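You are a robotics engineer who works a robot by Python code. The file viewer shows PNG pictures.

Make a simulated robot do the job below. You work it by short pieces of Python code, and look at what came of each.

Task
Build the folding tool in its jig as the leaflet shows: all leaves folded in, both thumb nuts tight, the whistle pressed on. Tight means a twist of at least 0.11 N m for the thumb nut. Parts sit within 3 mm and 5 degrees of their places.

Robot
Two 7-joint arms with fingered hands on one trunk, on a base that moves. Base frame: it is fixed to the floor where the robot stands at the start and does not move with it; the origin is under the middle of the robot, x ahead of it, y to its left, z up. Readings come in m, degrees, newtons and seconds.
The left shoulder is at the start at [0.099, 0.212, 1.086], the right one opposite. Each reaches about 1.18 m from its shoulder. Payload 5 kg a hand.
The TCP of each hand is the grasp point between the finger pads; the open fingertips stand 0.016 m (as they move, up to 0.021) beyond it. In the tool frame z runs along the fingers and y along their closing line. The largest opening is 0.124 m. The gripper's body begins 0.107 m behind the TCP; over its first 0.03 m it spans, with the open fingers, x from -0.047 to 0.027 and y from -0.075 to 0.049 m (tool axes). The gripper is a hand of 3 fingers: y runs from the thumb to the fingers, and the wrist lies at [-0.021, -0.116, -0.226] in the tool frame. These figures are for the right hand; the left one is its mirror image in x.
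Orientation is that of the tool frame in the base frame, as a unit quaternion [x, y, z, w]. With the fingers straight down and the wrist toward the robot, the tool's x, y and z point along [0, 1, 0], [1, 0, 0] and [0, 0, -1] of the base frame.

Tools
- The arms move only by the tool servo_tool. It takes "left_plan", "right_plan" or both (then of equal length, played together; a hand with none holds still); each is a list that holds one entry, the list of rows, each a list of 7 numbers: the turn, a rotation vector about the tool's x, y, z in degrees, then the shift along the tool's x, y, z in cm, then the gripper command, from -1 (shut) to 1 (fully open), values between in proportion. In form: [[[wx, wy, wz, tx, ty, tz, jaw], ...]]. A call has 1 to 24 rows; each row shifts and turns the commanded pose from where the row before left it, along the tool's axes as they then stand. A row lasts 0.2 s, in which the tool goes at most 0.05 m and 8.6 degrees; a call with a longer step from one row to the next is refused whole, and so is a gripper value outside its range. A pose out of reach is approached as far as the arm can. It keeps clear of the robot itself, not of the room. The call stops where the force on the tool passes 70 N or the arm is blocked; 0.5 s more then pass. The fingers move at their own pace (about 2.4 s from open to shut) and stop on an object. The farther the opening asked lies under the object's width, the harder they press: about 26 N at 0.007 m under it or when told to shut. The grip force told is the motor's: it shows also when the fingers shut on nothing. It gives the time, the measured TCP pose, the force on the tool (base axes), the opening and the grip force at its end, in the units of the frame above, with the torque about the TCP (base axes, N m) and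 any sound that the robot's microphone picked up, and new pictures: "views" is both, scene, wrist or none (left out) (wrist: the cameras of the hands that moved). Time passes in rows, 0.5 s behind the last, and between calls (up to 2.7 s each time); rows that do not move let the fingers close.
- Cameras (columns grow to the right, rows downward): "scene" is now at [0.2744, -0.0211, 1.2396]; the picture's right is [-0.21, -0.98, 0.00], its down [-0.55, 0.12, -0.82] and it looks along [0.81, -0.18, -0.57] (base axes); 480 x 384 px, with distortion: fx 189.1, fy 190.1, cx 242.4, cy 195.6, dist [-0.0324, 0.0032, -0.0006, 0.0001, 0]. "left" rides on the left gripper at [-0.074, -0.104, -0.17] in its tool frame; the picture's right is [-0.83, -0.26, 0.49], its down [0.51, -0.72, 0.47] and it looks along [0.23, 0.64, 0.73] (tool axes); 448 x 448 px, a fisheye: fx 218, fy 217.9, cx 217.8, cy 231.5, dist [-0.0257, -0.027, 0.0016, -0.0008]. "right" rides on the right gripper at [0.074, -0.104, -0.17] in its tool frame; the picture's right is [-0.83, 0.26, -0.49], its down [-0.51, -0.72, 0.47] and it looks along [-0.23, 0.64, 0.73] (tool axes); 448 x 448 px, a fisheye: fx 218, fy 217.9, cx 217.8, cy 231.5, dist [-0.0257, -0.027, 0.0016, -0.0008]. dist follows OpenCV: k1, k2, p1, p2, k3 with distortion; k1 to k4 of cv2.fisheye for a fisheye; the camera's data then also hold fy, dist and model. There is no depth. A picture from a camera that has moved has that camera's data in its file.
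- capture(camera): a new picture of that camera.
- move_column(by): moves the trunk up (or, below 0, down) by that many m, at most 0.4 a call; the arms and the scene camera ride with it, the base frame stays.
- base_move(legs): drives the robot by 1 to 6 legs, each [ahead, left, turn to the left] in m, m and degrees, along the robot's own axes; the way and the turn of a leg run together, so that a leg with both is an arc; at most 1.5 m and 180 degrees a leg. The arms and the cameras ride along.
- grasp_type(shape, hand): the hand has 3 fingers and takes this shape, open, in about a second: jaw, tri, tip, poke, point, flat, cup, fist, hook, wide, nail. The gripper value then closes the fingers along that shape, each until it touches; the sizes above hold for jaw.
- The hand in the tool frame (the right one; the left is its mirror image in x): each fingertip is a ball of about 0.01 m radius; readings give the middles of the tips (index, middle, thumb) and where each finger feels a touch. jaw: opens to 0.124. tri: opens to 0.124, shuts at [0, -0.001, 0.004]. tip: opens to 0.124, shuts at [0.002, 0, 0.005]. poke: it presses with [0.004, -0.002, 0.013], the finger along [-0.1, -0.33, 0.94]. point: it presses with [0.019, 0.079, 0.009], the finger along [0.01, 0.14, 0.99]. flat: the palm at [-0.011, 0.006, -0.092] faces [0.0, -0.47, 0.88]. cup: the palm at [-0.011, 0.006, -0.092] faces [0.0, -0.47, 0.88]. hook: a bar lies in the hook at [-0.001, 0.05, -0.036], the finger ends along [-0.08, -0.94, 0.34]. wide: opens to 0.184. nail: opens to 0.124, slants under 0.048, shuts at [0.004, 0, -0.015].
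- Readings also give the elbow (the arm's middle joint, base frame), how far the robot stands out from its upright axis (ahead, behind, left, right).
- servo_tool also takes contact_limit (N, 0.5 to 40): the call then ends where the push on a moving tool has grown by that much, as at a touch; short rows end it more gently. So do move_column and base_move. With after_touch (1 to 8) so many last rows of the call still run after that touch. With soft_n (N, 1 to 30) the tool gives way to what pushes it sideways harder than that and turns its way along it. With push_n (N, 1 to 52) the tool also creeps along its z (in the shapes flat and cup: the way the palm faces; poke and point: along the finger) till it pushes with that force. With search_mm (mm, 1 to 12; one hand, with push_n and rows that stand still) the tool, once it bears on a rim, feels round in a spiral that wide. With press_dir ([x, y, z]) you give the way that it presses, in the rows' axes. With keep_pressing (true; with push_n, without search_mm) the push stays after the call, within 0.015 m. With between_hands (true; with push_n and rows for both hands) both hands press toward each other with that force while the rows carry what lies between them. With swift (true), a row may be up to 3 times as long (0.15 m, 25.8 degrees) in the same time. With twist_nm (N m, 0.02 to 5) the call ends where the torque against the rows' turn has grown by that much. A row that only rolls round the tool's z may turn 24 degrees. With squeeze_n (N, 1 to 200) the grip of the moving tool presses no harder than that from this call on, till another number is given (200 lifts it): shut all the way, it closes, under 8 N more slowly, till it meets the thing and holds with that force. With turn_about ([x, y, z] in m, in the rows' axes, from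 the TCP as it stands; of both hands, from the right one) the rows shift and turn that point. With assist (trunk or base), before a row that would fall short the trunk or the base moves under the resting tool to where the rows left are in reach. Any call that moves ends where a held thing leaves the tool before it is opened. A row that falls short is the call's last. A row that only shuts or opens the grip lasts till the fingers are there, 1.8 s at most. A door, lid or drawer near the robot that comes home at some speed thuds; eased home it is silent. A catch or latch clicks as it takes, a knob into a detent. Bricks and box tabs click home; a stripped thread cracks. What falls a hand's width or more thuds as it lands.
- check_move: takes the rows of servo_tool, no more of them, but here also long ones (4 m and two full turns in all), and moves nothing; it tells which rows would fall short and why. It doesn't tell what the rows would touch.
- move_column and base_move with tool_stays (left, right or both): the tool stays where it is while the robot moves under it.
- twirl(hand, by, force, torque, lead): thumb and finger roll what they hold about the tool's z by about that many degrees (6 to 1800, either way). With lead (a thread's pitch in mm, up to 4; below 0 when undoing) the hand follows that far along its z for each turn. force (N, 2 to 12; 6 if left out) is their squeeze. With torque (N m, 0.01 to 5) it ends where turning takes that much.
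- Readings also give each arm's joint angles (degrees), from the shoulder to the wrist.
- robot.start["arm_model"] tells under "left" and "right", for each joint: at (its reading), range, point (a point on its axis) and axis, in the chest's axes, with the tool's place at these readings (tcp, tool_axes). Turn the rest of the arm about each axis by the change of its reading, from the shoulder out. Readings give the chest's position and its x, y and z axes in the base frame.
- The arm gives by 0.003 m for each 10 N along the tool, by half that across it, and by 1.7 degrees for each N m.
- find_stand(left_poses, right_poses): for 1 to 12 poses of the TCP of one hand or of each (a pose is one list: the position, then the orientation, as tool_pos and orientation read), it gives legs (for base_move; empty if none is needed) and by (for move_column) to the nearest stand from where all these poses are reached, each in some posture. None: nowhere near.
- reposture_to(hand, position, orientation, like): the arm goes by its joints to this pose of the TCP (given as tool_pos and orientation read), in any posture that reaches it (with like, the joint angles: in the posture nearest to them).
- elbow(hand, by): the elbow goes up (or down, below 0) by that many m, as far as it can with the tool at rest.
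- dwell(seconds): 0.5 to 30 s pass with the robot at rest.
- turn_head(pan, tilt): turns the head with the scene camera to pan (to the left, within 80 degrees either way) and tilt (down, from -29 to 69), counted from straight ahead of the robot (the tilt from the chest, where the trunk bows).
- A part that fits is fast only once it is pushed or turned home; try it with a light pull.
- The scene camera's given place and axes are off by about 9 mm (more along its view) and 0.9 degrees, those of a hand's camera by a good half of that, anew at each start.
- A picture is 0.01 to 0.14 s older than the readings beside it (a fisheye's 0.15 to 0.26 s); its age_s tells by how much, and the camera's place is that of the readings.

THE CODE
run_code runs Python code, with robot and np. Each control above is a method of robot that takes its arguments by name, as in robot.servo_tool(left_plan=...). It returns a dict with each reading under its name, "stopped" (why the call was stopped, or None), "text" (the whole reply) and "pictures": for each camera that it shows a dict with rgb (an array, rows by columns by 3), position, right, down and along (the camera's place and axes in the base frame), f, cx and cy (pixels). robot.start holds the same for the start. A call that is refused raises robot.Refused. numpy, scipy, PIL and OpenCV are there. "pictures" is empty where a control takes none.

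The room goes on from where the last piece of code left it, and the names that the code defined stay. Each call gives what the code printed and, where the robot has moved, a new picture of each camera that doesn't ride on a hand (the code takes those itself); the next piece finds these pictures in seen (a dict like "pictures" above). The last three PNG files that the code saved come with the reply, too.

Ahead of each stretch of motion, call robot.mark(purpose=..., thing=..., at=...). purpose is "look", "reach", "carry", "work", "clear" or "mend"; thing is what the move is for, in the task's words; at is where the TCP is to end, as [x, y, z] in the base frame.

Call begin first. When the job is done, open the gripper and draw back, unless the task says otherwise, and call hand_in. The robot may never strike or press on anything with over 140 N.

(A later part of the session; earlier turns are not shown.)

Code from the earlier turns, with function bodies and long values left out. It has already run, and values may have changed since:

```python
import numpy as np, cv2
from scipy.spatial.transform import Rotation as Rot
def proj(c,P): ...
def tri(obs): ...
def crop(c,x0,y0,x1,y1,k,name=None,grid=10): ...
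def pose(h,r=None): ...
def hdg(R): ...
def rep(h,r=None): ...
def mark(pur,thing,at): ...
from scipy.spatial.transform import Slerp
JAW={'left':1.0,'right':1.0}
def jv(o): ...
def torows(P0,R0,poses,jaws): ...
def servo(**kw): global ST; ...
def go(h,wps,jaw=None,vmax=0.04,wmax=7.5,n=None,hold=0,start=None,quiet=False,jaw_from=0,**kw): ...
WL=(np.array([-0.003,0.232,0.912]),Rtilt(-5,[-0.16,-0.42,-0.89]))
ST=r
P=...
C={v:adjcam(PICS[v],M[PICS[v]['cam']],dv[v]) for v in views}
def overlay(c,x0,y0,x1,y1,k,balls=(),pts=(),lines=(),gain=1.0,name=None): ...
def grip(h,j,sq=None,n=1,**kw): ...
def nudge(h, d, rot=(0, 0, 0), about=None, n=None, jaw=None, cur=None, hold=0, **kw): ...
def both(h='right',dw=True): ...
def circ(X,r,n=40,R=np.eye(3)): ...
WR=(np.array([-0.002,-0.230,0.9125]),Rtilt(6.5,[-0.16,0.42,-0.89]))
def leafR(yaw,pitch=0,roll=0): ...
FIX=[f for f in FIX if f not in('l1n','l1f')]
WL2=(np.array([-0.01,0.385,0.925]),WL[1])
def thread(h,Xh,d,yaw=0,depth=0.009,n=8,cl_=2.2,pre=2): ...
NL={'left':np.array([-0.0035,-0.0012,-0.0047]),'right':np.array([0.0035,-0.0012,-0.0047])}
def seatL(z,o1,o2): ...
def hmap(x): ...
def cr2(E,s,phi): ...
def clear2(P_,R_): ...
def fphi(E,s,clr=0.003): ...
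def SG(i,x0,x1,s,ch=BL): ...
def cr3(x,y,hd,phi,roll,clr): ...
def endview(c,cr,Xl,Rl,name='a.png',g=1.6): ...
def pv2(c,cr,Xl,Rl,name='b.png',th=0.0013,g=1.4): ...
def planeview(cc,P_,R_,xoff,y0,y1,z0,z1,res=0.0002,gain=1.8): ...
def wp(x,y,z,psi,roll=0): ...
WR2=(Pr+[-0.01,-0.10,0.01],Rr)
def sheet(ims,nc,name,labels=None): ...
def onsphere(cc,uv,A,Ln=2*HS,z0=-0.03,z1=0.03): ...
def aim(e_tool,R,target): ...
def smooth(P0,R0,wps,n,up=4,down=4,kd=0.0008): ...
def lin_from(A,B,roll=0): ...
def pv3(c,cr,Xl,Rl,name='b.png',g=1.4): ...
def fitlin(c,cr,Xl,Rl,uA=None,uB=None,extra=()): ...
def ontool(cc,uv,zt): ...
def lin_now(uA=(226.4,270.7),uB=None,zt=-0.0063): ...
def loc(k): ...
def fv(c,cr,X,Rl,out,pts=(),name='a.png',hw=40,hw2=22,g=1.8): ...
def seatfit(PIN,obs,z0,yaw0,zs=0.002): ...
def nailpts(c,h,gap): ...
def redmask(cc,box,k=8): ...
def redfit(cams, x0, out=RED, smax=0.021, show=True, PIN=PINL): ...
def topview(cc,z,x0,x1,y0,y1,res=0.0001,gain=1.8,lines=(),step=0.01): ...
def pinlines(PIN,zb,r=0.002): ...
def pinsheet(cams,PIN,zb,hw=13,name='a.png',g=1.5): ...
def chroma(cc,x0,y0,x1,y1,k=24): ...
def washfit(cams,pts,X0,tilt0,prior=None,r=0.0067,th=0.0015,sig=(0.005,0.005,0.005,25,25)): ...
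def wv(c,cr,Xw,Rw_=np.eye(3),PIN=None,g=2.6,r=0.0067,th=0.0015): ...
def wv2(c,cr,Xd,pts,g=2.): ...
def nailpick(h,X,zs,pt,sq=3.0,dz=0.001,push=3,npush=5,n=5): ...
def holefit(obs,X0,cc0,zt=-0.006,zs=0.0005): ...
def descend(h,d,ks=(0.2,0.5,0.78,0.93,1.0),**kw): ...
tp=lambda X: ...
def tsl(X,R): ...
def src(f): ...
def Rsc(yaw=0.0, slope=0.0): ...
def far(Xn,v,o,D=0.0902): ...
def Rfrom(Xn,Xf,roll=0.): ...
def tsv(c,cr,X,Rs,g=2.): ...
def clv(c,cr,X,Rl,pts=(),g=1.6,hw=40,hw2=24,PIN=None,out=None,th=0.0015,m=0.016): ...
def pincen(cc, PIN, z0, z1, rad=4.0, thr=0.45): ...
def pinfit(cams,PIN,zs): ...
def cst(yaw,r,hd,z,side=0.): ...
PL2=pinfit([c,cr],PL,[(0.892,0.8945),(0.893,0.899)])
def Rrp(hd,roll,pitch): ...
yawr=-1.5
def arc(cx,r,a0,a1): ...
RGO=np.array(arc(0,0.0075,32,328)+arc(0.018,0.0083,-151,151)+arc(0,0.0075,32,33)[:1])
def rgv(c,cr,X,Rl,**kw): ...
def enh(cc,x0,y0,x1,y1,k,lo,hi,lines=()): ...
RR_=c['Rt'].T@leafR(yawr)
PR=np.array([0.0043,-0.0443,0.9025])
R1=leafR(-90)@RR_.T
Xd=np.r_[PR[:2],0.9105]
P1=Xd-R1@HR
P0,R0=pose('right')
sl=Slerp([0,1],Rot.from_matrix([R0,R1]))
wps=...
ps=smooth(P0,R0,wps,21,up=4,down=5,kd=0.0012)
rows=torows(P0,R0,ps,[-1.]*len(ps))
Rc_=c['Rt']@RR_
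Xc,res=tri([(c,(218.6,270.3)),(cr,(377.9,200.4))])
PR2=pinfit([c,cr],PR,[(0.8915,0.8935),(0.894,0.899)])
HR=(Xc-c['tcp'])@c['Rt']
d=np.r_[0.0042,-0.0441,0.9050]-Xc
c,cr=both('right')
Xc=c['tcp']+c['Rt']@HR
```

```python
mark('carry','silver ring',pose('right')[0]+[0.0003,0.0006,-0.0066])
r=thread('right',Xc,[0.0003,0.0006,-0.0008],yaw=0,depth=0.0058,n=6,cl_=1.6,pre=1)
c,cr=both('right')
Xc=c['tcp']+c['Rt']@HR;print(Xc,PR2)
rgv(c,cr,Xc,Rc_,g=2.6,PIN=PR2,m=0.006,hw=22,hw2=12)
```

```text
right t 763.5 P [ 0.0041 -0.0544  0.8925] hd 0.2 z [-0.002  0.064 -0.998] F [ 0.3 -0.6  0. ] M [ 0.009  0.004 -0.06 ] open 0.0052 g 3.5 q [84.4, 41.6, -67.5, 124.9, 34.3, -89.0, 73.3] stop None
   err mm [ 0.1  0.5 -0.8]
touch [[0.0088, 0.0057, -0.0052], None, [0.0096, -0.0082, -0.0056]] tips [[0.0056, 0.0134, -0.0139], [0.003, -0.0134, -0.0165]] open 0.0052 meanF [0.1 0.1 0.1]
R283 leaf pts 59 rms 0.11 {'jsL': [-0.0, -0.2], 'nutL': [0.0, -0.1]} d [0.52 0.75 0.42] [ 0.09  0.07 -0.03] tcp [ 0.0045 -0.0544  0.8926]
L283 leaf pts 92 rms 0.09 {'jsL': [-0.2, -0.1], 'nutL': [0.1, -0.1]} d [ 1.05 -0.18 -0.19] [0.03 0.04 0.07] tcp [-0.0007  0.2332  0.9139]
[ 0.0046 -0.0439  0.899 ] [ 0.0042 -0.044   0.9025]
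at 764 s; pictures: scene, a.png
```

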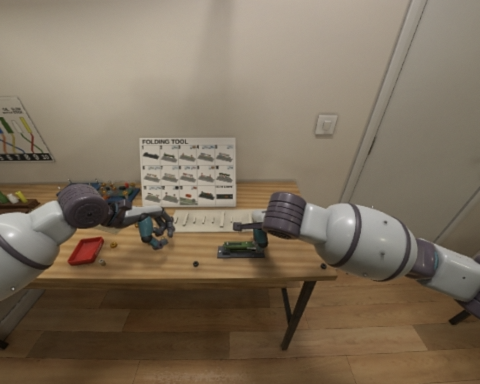

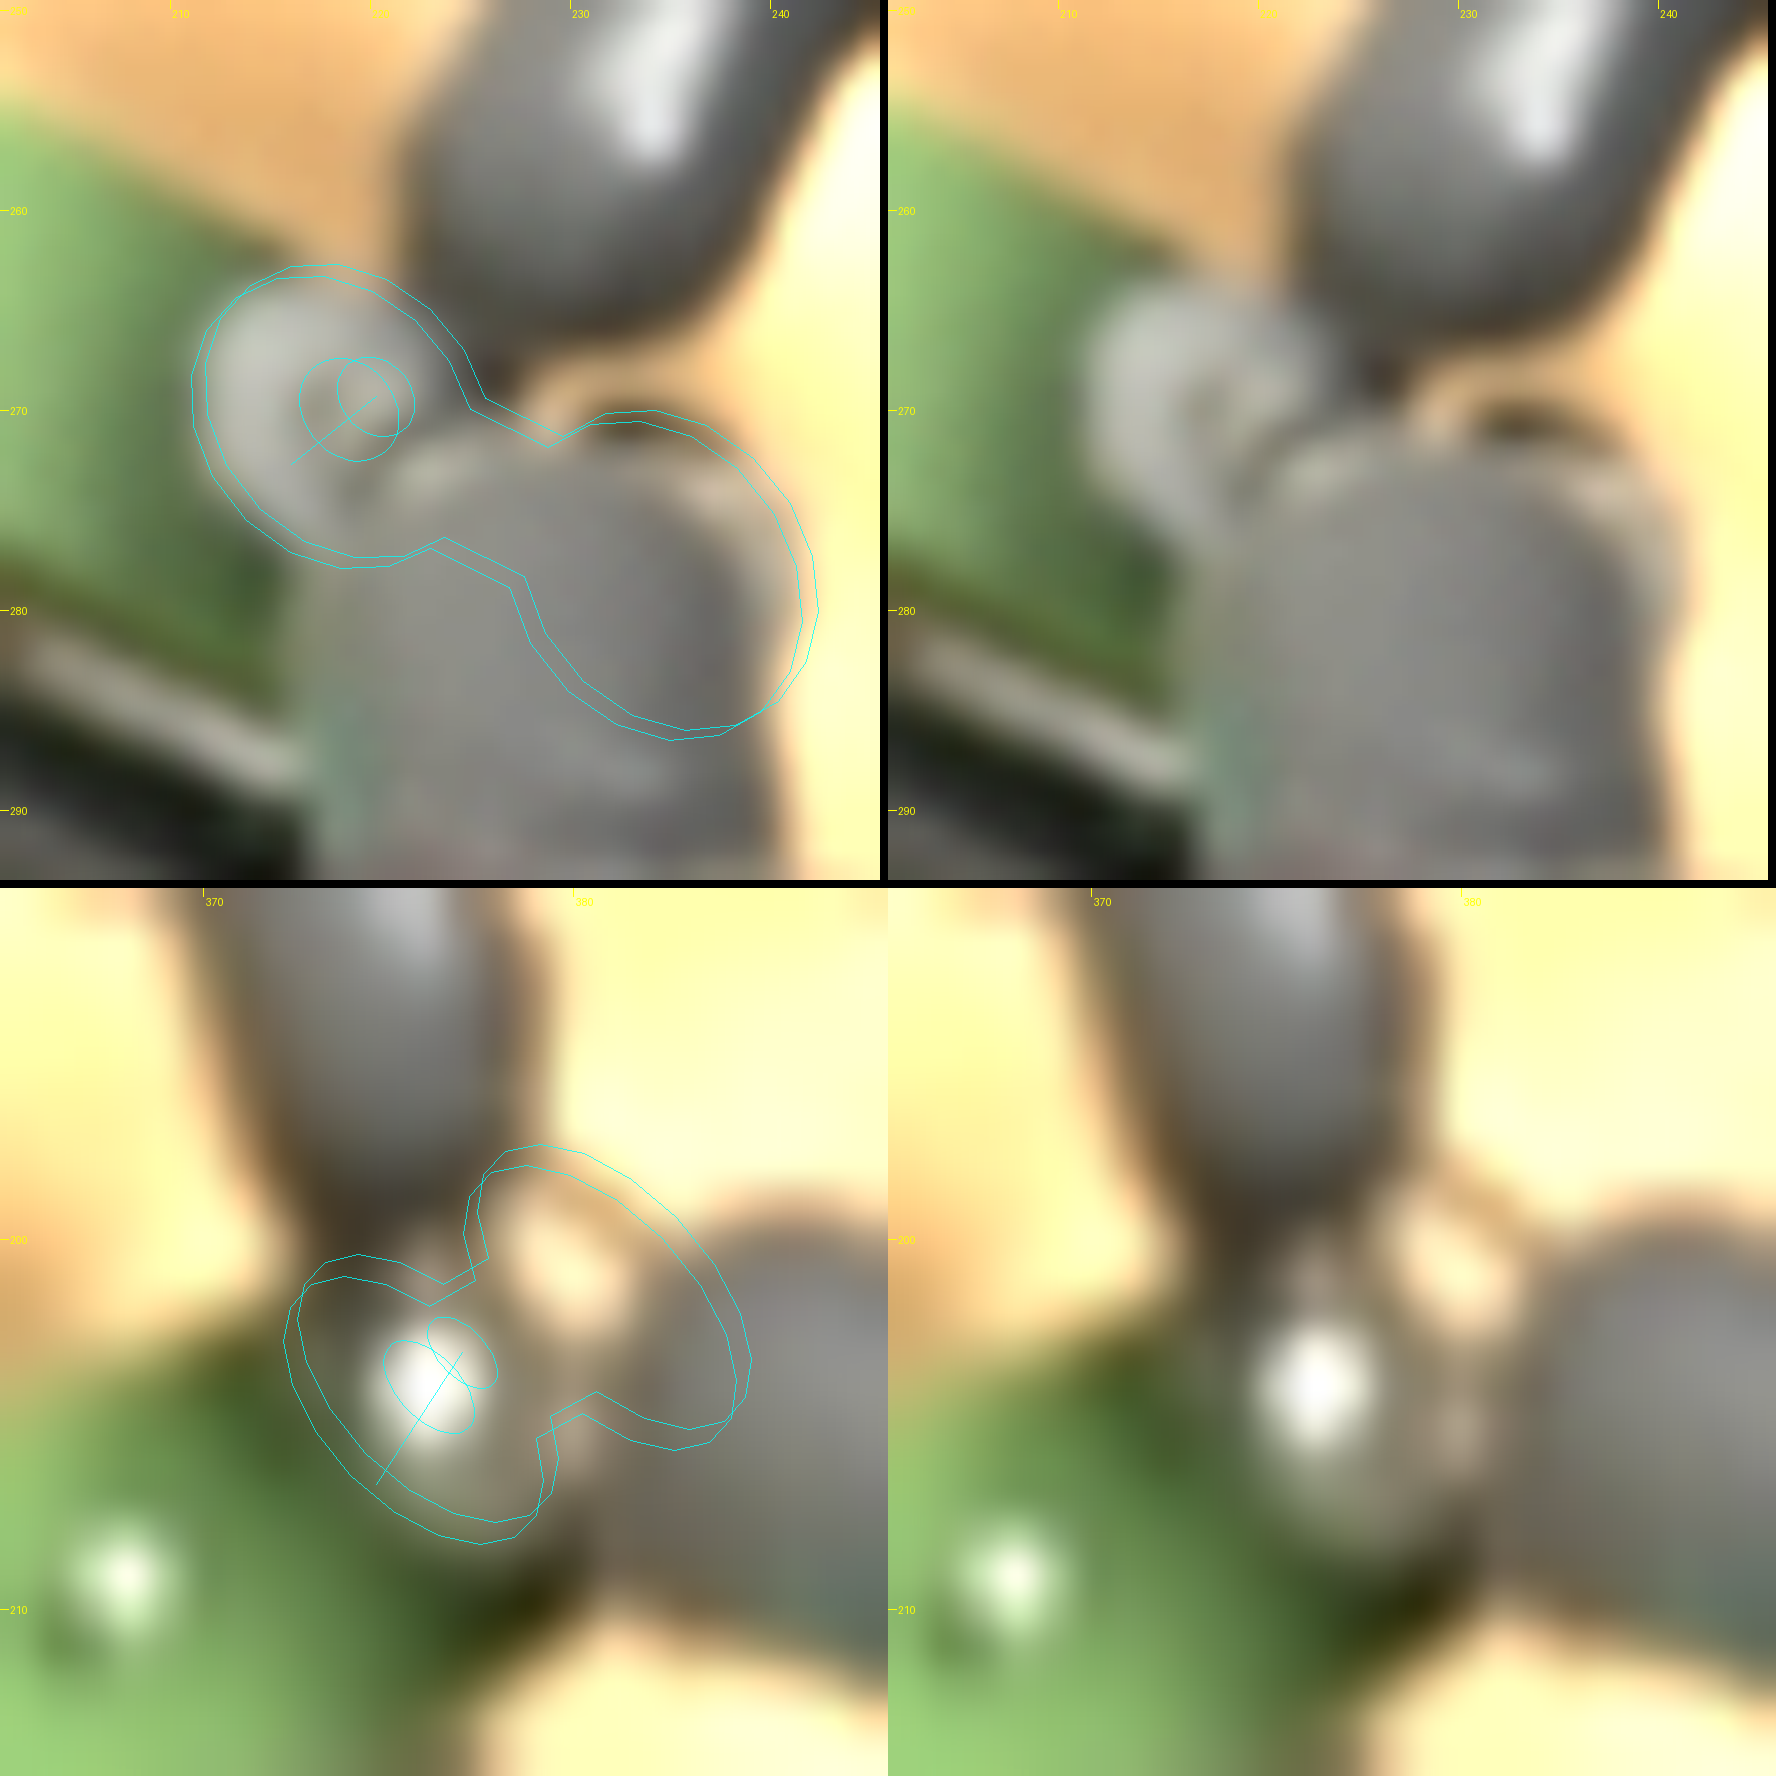

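```python
mark('carry','silver ring',pose('right')[0]+[0,0,-0.0042])
r=nudge('right',[0,0,-0.0042],n=4,contact_limit=1.6)
mark('clear','silver ring',pose('right')[0])
r=grip('right',jv(0.017),n=1)
c,cr=both('right')
Xc=np.r_[PR2[:2],0.8937]
rgv(c,cr,Xc,leafR(-90),g=2.4,PIN=PR2,m=0.008,hw=24,hw2=13)
```

```text
right t 765.2 P [ 0.0035 -0.0545  0.8882] hd 0.2 z [-0.002  0.064 -0.998] F [ 0.8 -0.   1.2] M [-0.006 -0.013 -0.01 ] open 0.0052 g 3.2 q [84.1, 41.6, -67.6, 124.8, 33.9, -88.8, 73.3] stop None
right t 766.4 P [ 0.0035 -0.0545  0.8883] hd 0.2 z [-0.002  0.064 -0.998] F [0.6 0.1 0.7] M [-0.006 -0.013 -0.01 ] open 0.016 g 0.2 q [84.1, 41.6, -67.6, 124.8, 33.9, -88.8, 73.3] stop None
   tips [[0.0052, 0.0185, -0.0133], [-0.0132, -0.0048, -0.0564], [0.003, -0.0193, -0.0158]] []
touch None tips [[0.0052, 0.0185, -0.0133], [0.003, -0.0193, -0.0158]] open 0.0165 meanF [ 0.3 -0.1  0. ]
R284 leaf pts 59 rms 0.1 {'jsL': [0.0, -0.2], 'nutL': [-0.0, -0.1]} d [0.85 0.37 0.34] [ 0.09  0.12 -0.  ] tcp [ 0.0044 -0.0544  0.8891]
L284 leaf pts 92 rms 0.09 {'jsL': [-0.2, -0.1], 'nutL': [0.1, -0.1]} d [ 1.08 -0.16 -0.19] [0.03 0.04 0.07] tcp [-0.0007  0.2332  0.9139]
at 767 s; pictures: scene, a.png
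```

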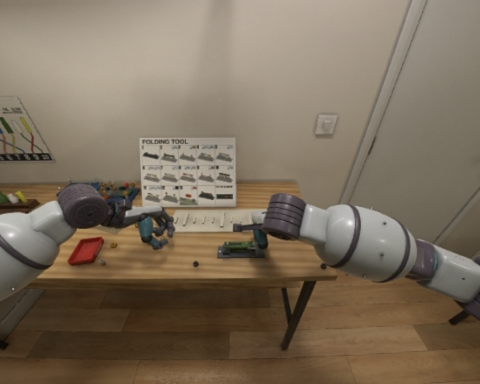

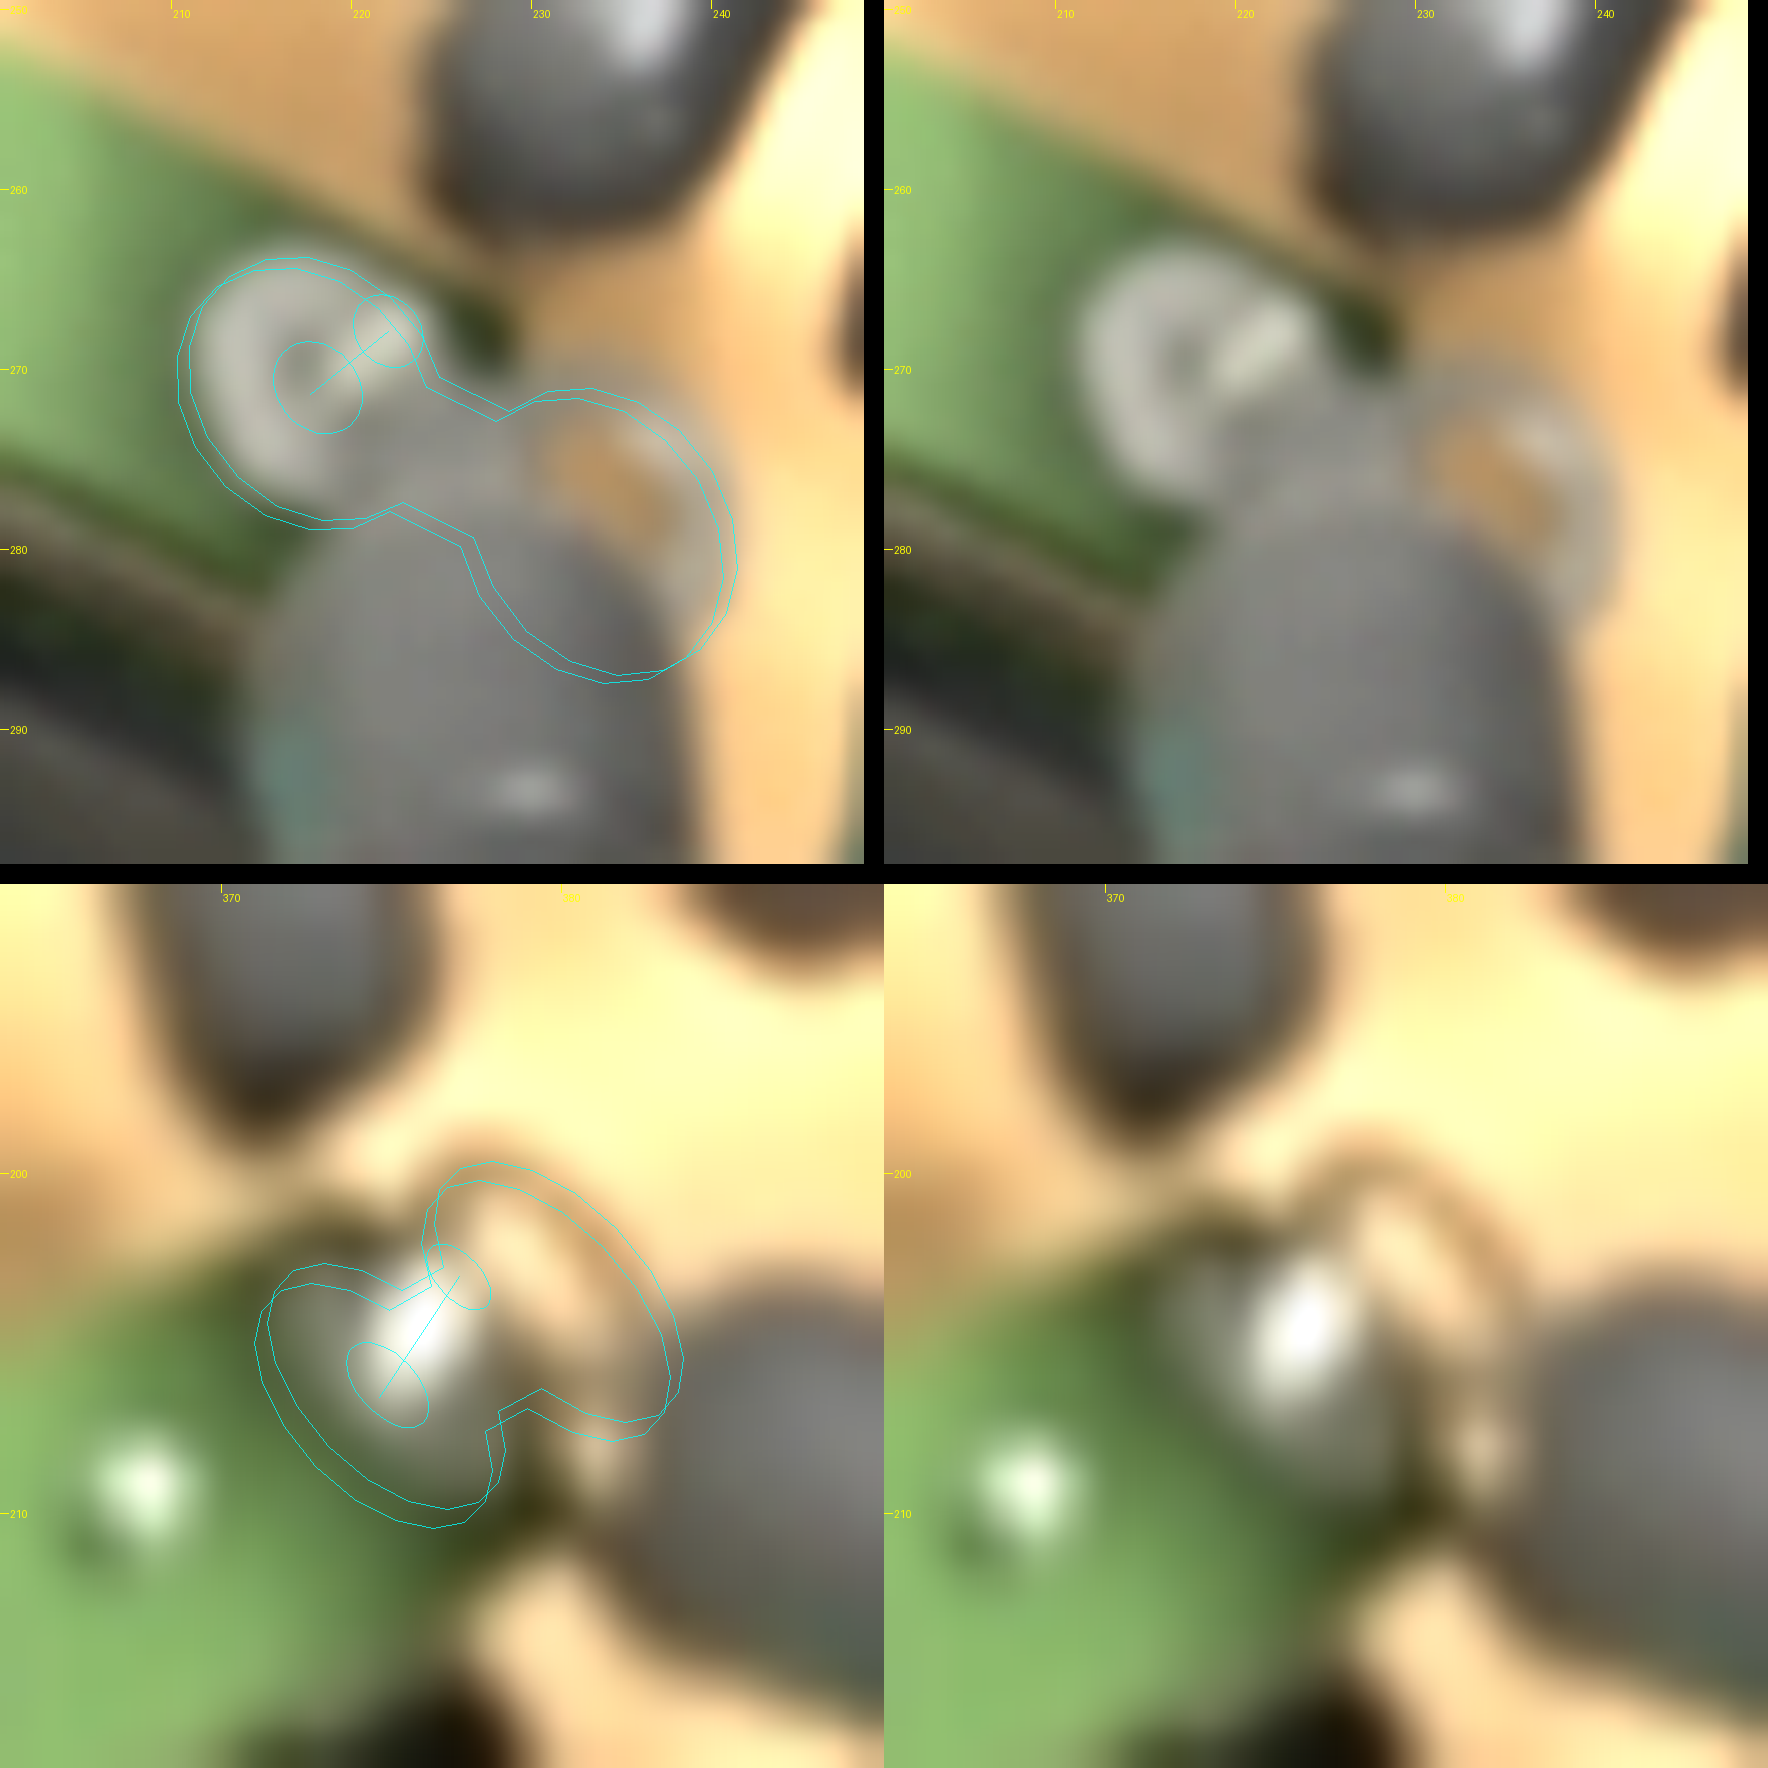

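```python
print(ST['text'])
print(pose('left'));print(pose('right'))
print(WL,WR,WR2,WL2)
print(NL,JAW,RGO.shape)
print({k:(np.round(v,4) if isinstance(v,np.ndarray) else v) for k,v in P.items()})
print(FIX)
```

```text
t: 767.0
left_tool_pos: [0.7134, 0.2381, 0.9143]
left_orientation: [0.827, 0.513, -0.222, 0.062]
left_contact_force: [0.5, 0.2, 0.5]
left_mean force: [-0.06, 0.29, 0.0]
left_ft_torque: [0.0, 0.02, -0.01]
left_opening: 0.0154
left_gripper_force: 0.0
left_shape: nail
left_fingertips: [[-0.0047, 0.0177, -0.0136], [0.0137, -0.0035, -0.0568], [-0.0031, -0.0189, -0.0158]]
left_joint angles: [59.7, 62.6, -34.1, 119.4, 69.0, -64.0, 46.3]
left_elbow: [0.4654, 0.7571, 1.0441]
right_tool_pos: [0.6133, -0.0319, 0.8883]
right_orientation: [0.825, 0.564, 0.026, -0.019]
right_contact_force: [0.3, -0.2, 0.5]
right_mean force: [0.27, -0.24, 0.02]
right_ft_torque: [0.03, -0.05, -0.02]
right_opening: 0.0165
right_gripper_force: 0.1
right_shape: nail
right_fingertips: [[0.0052, 0.0185, -0.0133], [-0.0132, -0.0048, -0.0564], [0.003, -0.0193, -0.0158]]
right_joint angles: [84.1, 41.6, -67.6, 124.8, 33.9, -88.8, 73.3]
right_elbow: [0.2143, -0.3557, 1.0325]
trunk travel left (down, up): [-0.425, 0.139]
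robot x, y, heading: [0.0301, 0.2585, -21.5]
stands out: [0.723, 0.262, 0.723, 0.592]
chest position: [0.0822, 0.238, 1.2398]
chest axes: [[0.8217, -0.3249, -0.4683], [0.3677, 0.93, 0.0], [0.4355, -0.1722, 0.8835]]
head pan, tilt: [-0.1, 36.0]
(array([-0.0023,  0.2335,  0.9143]), array([[ 0.0483,  0.9857, -0.1614],
       [ 0.9012, -0.1127, -0.4185],
       [-0.4307, -0.1252, -0.8938]]))
(array([ 0.0035, -0.0544,  0.8883]), array([[-0.0037,  1.    , -0.0023],
       [ 0.9979,  0.0038,  0.0643],
       [ 0.0643, -0.002 , -0.9979]]))
(array([-0.003,  0.232,  0.912]), array([[ 0.0504,  0.9858, -0.1605],
       [ 0.8997, -0.1146, -0.4212],
       [-0.4336, -0.1231, -0.8926]])) (array([-0.002 , -0.23  ,  0.9125]), array([[-0.0762,  0.9841, -0.1605],
       [ 0.8964,  0.1381,  0.4212],
       [ 0.4367, -0.1118, -0.8926]])) (array([-0.0108, -0.3299,  0.92  ]), array([[-0.0772,  0.9839, -0.1614],
       [ 0.8973,  0.1391,  0.419 ],
       [ 0.4347, -0.1125, -0.8935]])) (array([-0.01 ,  0.385,  0.925]), array([[ 0.0504,  0.9858, -0.1605],
       [ 0.8997, -0.1146, -0.4212],
       [-0.4336, -0.1231, -0.8926]]))
{'left': array([-0.0035, -0.0012, -0.0047]), 'right': array([ 0.0035, -0.0012, -0.0047])} {'left': -0.7419354838709677, 'right': -0.7258064516129032} (33, 3)
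{'lf0': array([0.2917, 0.2634, 0.9277]), 'lf1': array([0.3901, 0.252 , 1.0979]), 'lf2': array([0.3904, 0.2737, 1.098 ]), 'lf3': array([0.3919, 0.3153, 1.0999]), 'lf4': array([0.3955, 0.2914, 1.1074]), 'lf5': array([0.2765, 0.2945, 0.9006]), 'lf6': array([0.3914, 0.3653, 1.0983]), 'lf7': array([0.2816, 0.1697, 0.9119]), 'lf8': array([0.3337, 0.1009, 1.0034]), 'lf9': array([0.3917, 0.3999, 1.0984]), 'lf10': array([0.3901, 0.2343, 1.0979]), 'lf11': array([0.2688, 0.12  , 0.8912]), 'lf13': array([0.276 , 0.2408, 0.9012]), 'lf14': array([0.3957, 0.4209, 1.1058]), 'lf15': array([0.3345, 0.1879, 1.0032]), 'lf16': array([0.3216, 0.1676, 0.9813]), 'lf17': array([0.2746, 0.1028, 0.8999]), 'lf18': array([0.2921, 0.2867, 0.9284]), 'lf19': array([0.3915, 0.3362, 1.0991]), 'lf20': array([0.2736, 0.1827, 0.8982]), 'lf21': array([0.3796, 0.2683, 1.0799]), 'lf22': array([0.2734, 0.2248, 0.897 ]), 'lf23': array([0.3612, 0.3588, 1.0467]), 'lf25': array([0.3831, 0.3461, 1.0845]), 'lf26': array([0.3168, 0.1334, 0.9736]), 'lf27': array([0.3665, 0.3291, 1.0556]), 'lf28': array([0.3921, 0.3822, 1.0993]), 'lf30': array([0.3404, 0.3474, 1.011 ]), 'lf31': array([0.362 , 0.2925, 1.0494]), 'lf32': array([0.3207, 0.0901, 0.9805]), 'lf33': array([0.366 , 0.4225, 1.054 ]), 'lf34': array([0.3608, 0.2124, 1.0485]), 'lf35': array([0.3154, 0.0504, 0.9732]), 'lf36': array([0.2929, 0.0697, 0.9331]), 'lf37': array([0.2914, 0.2129, 0.928 ]), 'lf38': array([0.3798, 0.189 , 1.0817]), 'lf39': array([0.3775, 0.1063, 1.0787]), 'lf40': array([0.3351, 0.2673, 1.0031]), 'lf41': array([0.3219, 0.2497, 0.9802]), 'lf42': array([0.3175, 0.2151, 0.9733]), 'lf43': array([0.3656, 0.2475, 1.0555]), 'lf44': array([0.3368, 0.4262, 1.0026]), 'lf46': array([0.3644, 0.1696, 1.0557]), 'lf47': array([0.334 , 0.1323, 1.0034]), 'lf49':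 array([0.2937, 0.1067, 0.9337]), 'lf50': array([0.2918, 0.1937, 0.9289]), 'lf51': array([0.3348, 0.2153, 1.0031]), 'lf52': array([0.276 , 0.1288, 0.9029]), 'lf53': array([0.3606, 0.134 , 1.0494]), 'lf54': array([0.3786, 0.2126, 1.0791]), 'lf55': array([0.2923, 0.041 , 0.9322]), 'lf56': array([0.3127, 0.1836, 0.9655]), 'lf57': array([0.3092, 0.199 , 0.9594]), 'lf58': array([0.3569, 0.1837, 1.0422]), 'lf59': array([0.3177, 0.3702, 0.9718]), 'lf60': array([0.3134, 0.2647, 0.9653]), 'lf61': array([0.3081, 0.1185, 0.959 ]), 'lf62': array([0.2687, 0.2679, 0.8884]), 'lf63': array([0.3354, 0.2407, 1.004 ]), 'lf64': array([0.3558, 0.1024, 1.0413]), 'lf65': array([0.3583, 0.2636, 1.0431]), 'lf67': array([0.3532, 0.278 , 1.0342]), 'lf68': array([0.3112, 0.1032, 0.964 ]), 'lf69': array([0.3169, 0.2914, 0.9713]), 'lf70': array([0.3101, 0.2801, 0.96  ]), 'lf71': array([0.3144, 0.3445, 0.9656]), 'lf72': array([0.3518, 0.0383, 1.0363]), 'lf73': array([0.3332, 0.053 , 1.0036]), 'lf74': array([0.3794, 0.2942, 1.0791]), 'lf75': array([0.3106, 0.3597, 0.9603]), 'lf76': array([0.3532, 0.1189, 1.037 ]), 'lf78': array([0.3354, 0.2947, 1.0029]), 'lf79': array([0.316 , 0.4249, 0.9661]), 'lf80': array([0.293 , 0.091 , 0.9329]), 'lf81': array([0.323 , 0.3315, 0.9807]), 'lf82': array([0.3237, 0.4111, 0.9793]), 'lf84': array([0.3156, 0.0722, 0.9718]), 'lf85': array([0.3374, 0.4025, 1.0035]), 'lf86': array([0.2966, 0.337 , 0.9355]), 'lf87': array([0.3786, 0.1605, 1.0797]), 'lf88': array([0.2654, 0.2077, 0.8833]), 'lf89': array([0.3775, 0.1328, 1.0788]), 'lf90': array([0.3507, 0.2032, 1.0317]), 'lf91': array([0.3639, 0.0882, 1.0555]), 'lf92': array([0.2692, 0.285 , 0.8887]), 'lf93': array([0.3767, 0.0526, 1.0786]), 'lf96': array([0.3368, 0.3764, 1.0035]), 'lf97': array([0.381 , 0.4267, 1.0792]), 'lf98':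 array([0.3202, 0.3877, 0.9764]), 'lf99': array([0.3589, 0.071 , 1.0486]), 'lf100': array([0.2778, 0.319 , 0.902 ]), 'lf101': array([0.3175, 0.3116, 0.9721]), 'lf102': array([0.286 , 0.2754, 0.917 ]), 'lf103': array([0.316 , 0.1533, 0.9718]), 'lf104': array([0.3648, 0.3786, 1.0532]), 'lf105': array([0.2789, 0.1449, 0.9068]), 'lf106': array([0.3695, 0.4001, 1.0594]), 'lf108': array([0.3441, 0.1839, 1.02  ]), 'l1n': array([0.1191, 0.2252, 0.8657]), 'l1f': array([0.2092, 0.2257, 0.8651]), 'l2n': array([ 0.1196, -0.0369,  0.8648]), 'l2f': array([ 0.2099, -0.0369,  0.8639]), 'tsn': array([ 0.1201, -0.1118,  0.867 ]), 'jsL': array([0.0045, 0.0734, 0.8574]), 'jsR': array([ 0.0047, -0.0708,  0.8565]), 'nutL': array([-0.0439,  0.1464,  0.8617]), 'yel': array([0.1478, 0.0008, 0.8647]), 'clip': array([0.1422, 0.1506, 0.862 ]), 'blue': array([0.1506, 0.187 , 0.8643]), 'tsf': array([ 0.2088, -0.1114,  0.8682]), 'nutR': array([-0.0581, -0.261 ,  0.8585])}
['jsL', 'jsR', 'nutL']
at 767 s; pictures: none, as the robot has not moved
```

```python
P0,R0=pose('right')
mark('clear','silver ring',P0+[0,0,0.022])
r=go('right',[(P0+[0,0,0.022],R0)],n=4)
c,cr=both('right')
X=np.array([0.0043,-0.044,0.8938])
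rgv(c,cr,X,leafR(-90),PIN=np.array([0.0043,-0.044,0.9025]))
```

```text
right t 768.0 P [ 0.0039 -0.0538  0.91  ] hd 0.2 z [ 0.001  0.065 -0.998] F [-0.4  0.4 -0.2] M [ 0.011 -0.028  0.02 ] open 0.0165 g 0.0 q [85.4, 41.4, -66.2, 125.5, 35.8, -90.6, 72.9] stop None
   err mm [ 0.4  0.6 -0.3] deg [ 0.03 -0.16 -0.01] rows 4
touch None tips [[0.0052, 0.0185, -0.0133], [0.003, -0.0193, -0.0158]] open 0.0165 meanF [0.7 0.1 0.1]
R285 leaf pts 64 rms 0.11 {'jsL': [-0.0, -0.2], 'jsR': [0.0, -0.2], 'nutL': [-0.0, -0.0]} d [1.04 0.02 0.13] [0.08 0.1  0.01] tcp [ 0.0045 -0.0552  0.9108]
L285 leaf pts 92 rms 0.09 {'jsL': [-0.2, -0.1], 'nutL': [0.0, -0.1]} d [ 1.04 -0.14 -0.16] [0.03 0.04 0.07] tcp [-0.0008  0.2333  0.9139]
at 769 s; pictures: scene, a.png
```

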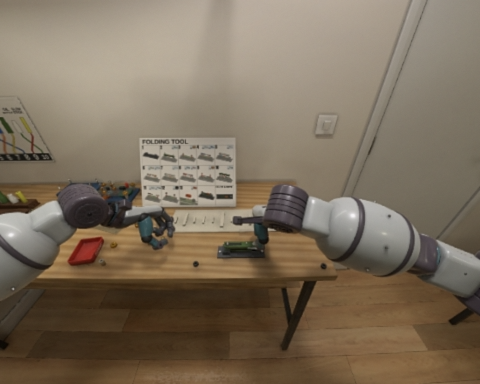

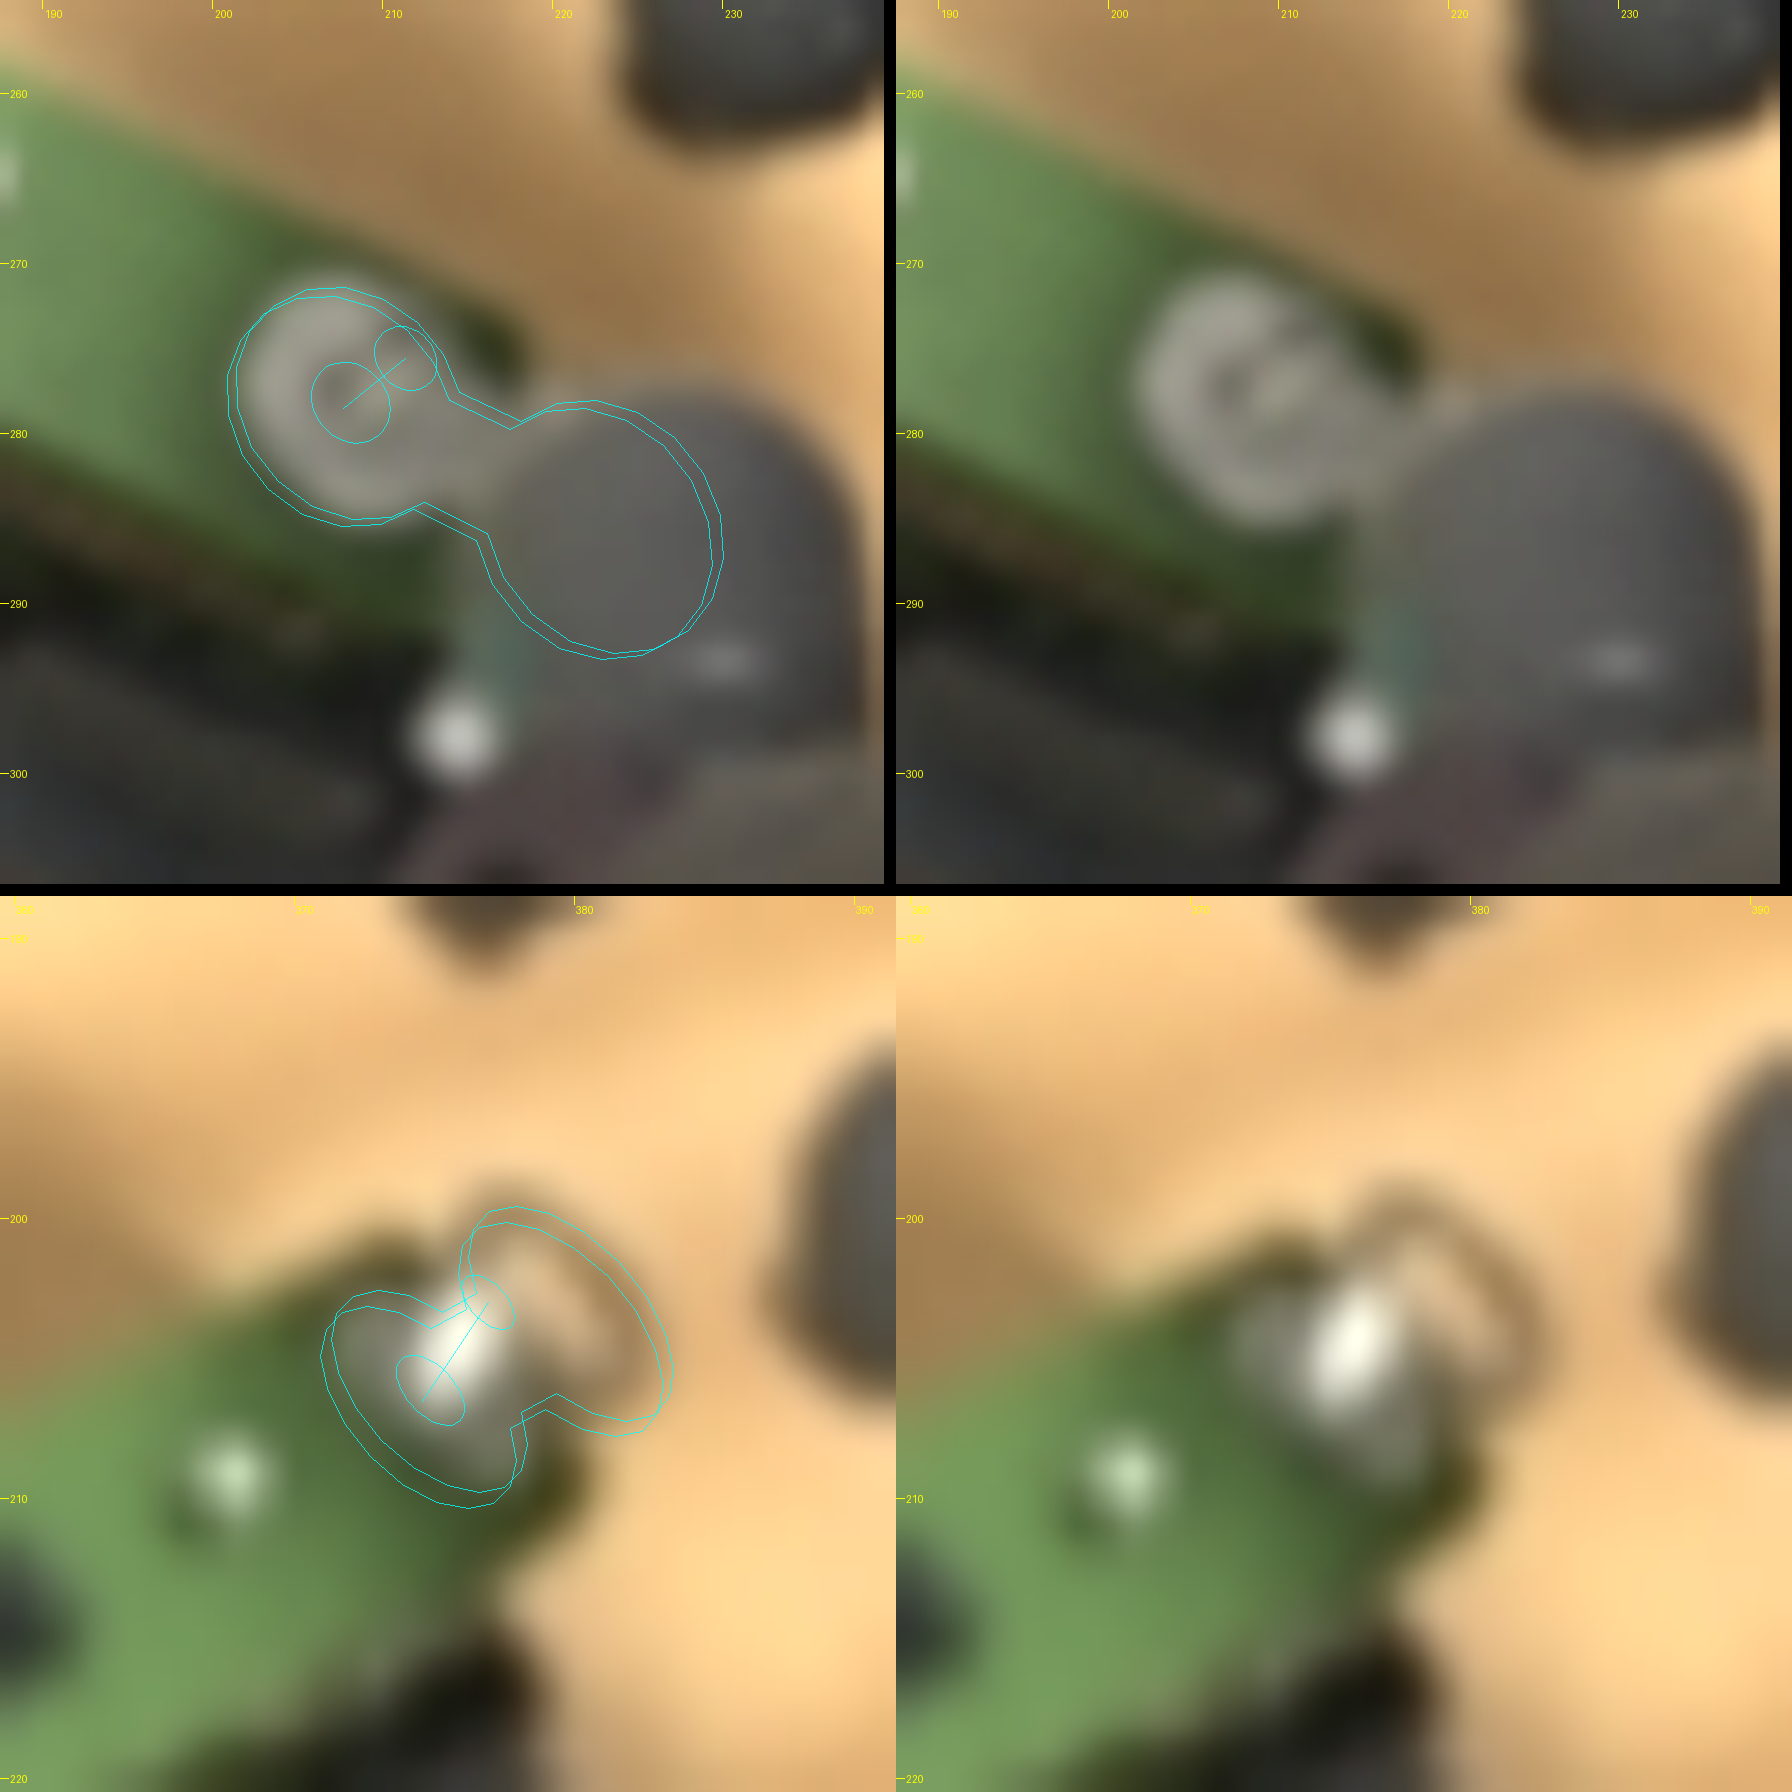

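```python
sheet([crop(c,0,0,448,448,2,grid=50),crop(cr,0,0,448,448,2,grid=50)],2,'a.png')
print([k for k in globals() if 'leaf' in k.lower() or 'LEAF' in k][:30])
import os;print(os.getcwd(),os.listdir('.')[:80])
```

```text
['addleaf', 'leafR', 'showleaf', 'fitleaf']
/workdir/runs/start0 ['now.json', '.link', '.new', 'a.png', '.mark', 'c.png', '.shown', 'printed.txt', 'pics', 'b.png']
at 769 s; pictures: a.png
```

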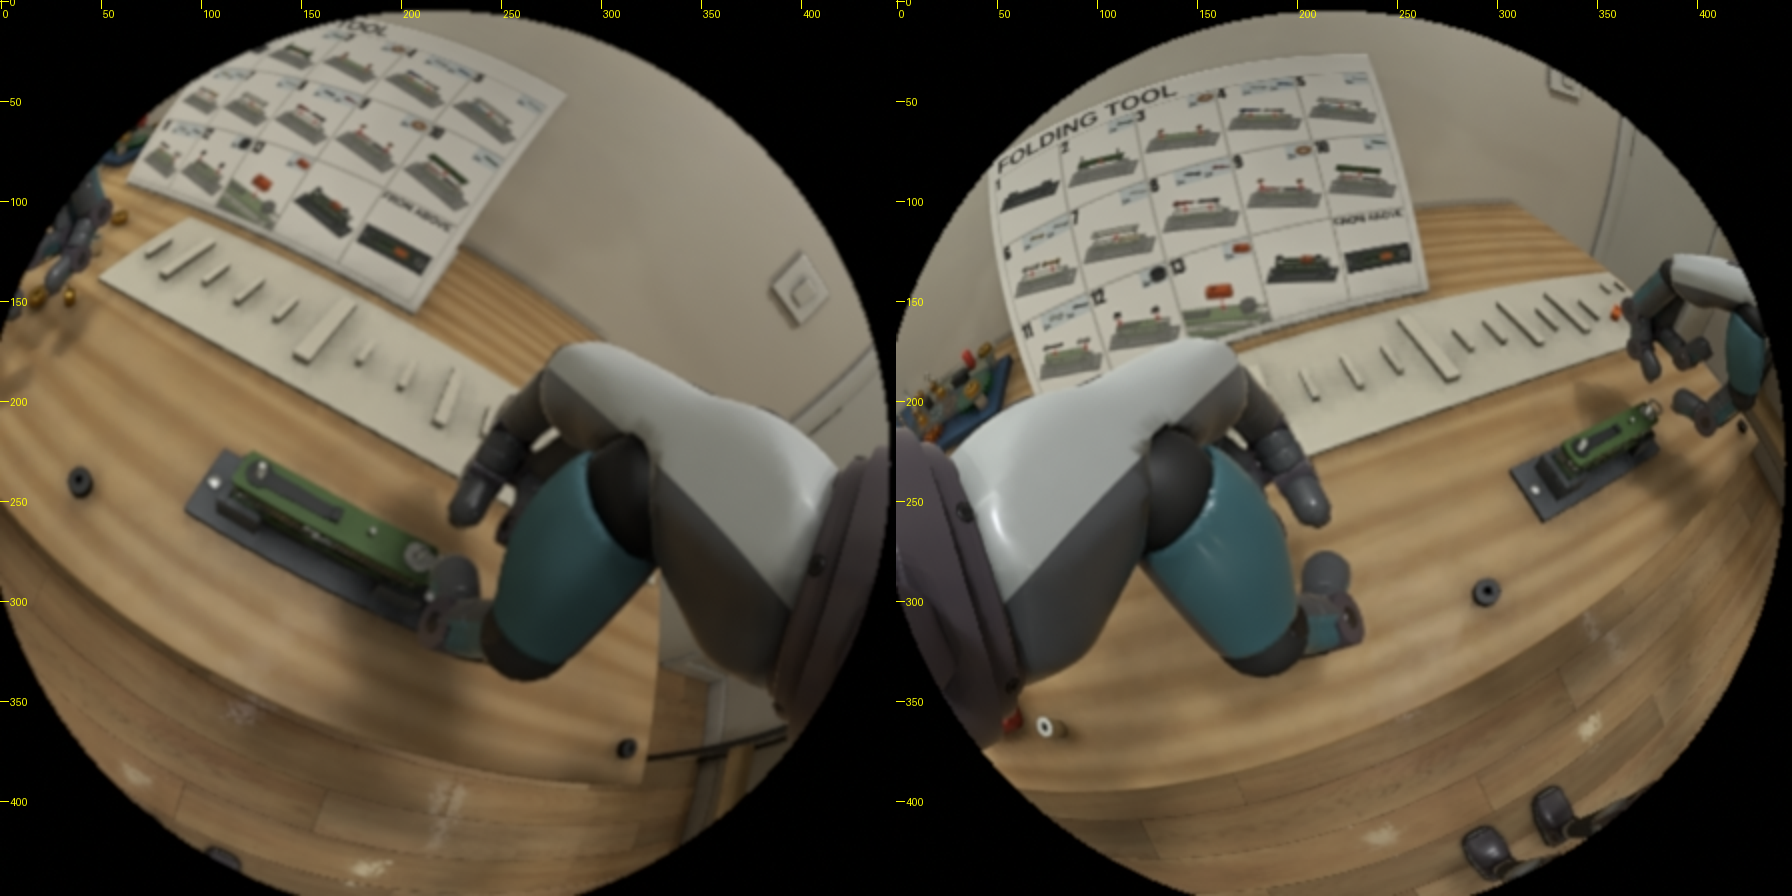

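```python
print(len(C),list(C)[:10],list(C)[-5:])
XN=P['nutL']
ims=[]
for cc,X in ((cr,P['nutL']),(c,P['nutL']),(c,P['nutR'])):
    u=proj(cc,X).astype(int);print(u)
    ims.append(overlay(cc,u[0]-16,u[1]-16,u[0]+16,u[1]+16,20,gain=2.2,lines=[circ([X[0],X[1],0.8617],0.0085),circ([X[0],X[1],0.8497],0.0085)]))
    ims.append(overlay(cc,u[0]-16,u[1]-16,u[0]+16,u[1]+16,20,gain=2.2))
sheet([ims[i] for i in (0,2,4,1,3,5)],3,'a.png')
```

```text
557 ['L0', 'L1', 'L2', 'L3', 'L4', 'L5', 'L6', 'L8', 'R0', 'R1'] ['L283', 'R284', 'L284', 'R285', 'L285']
[295 294]
[ 38 239]
[313 373]
at 769 s; pictures: a.png
```

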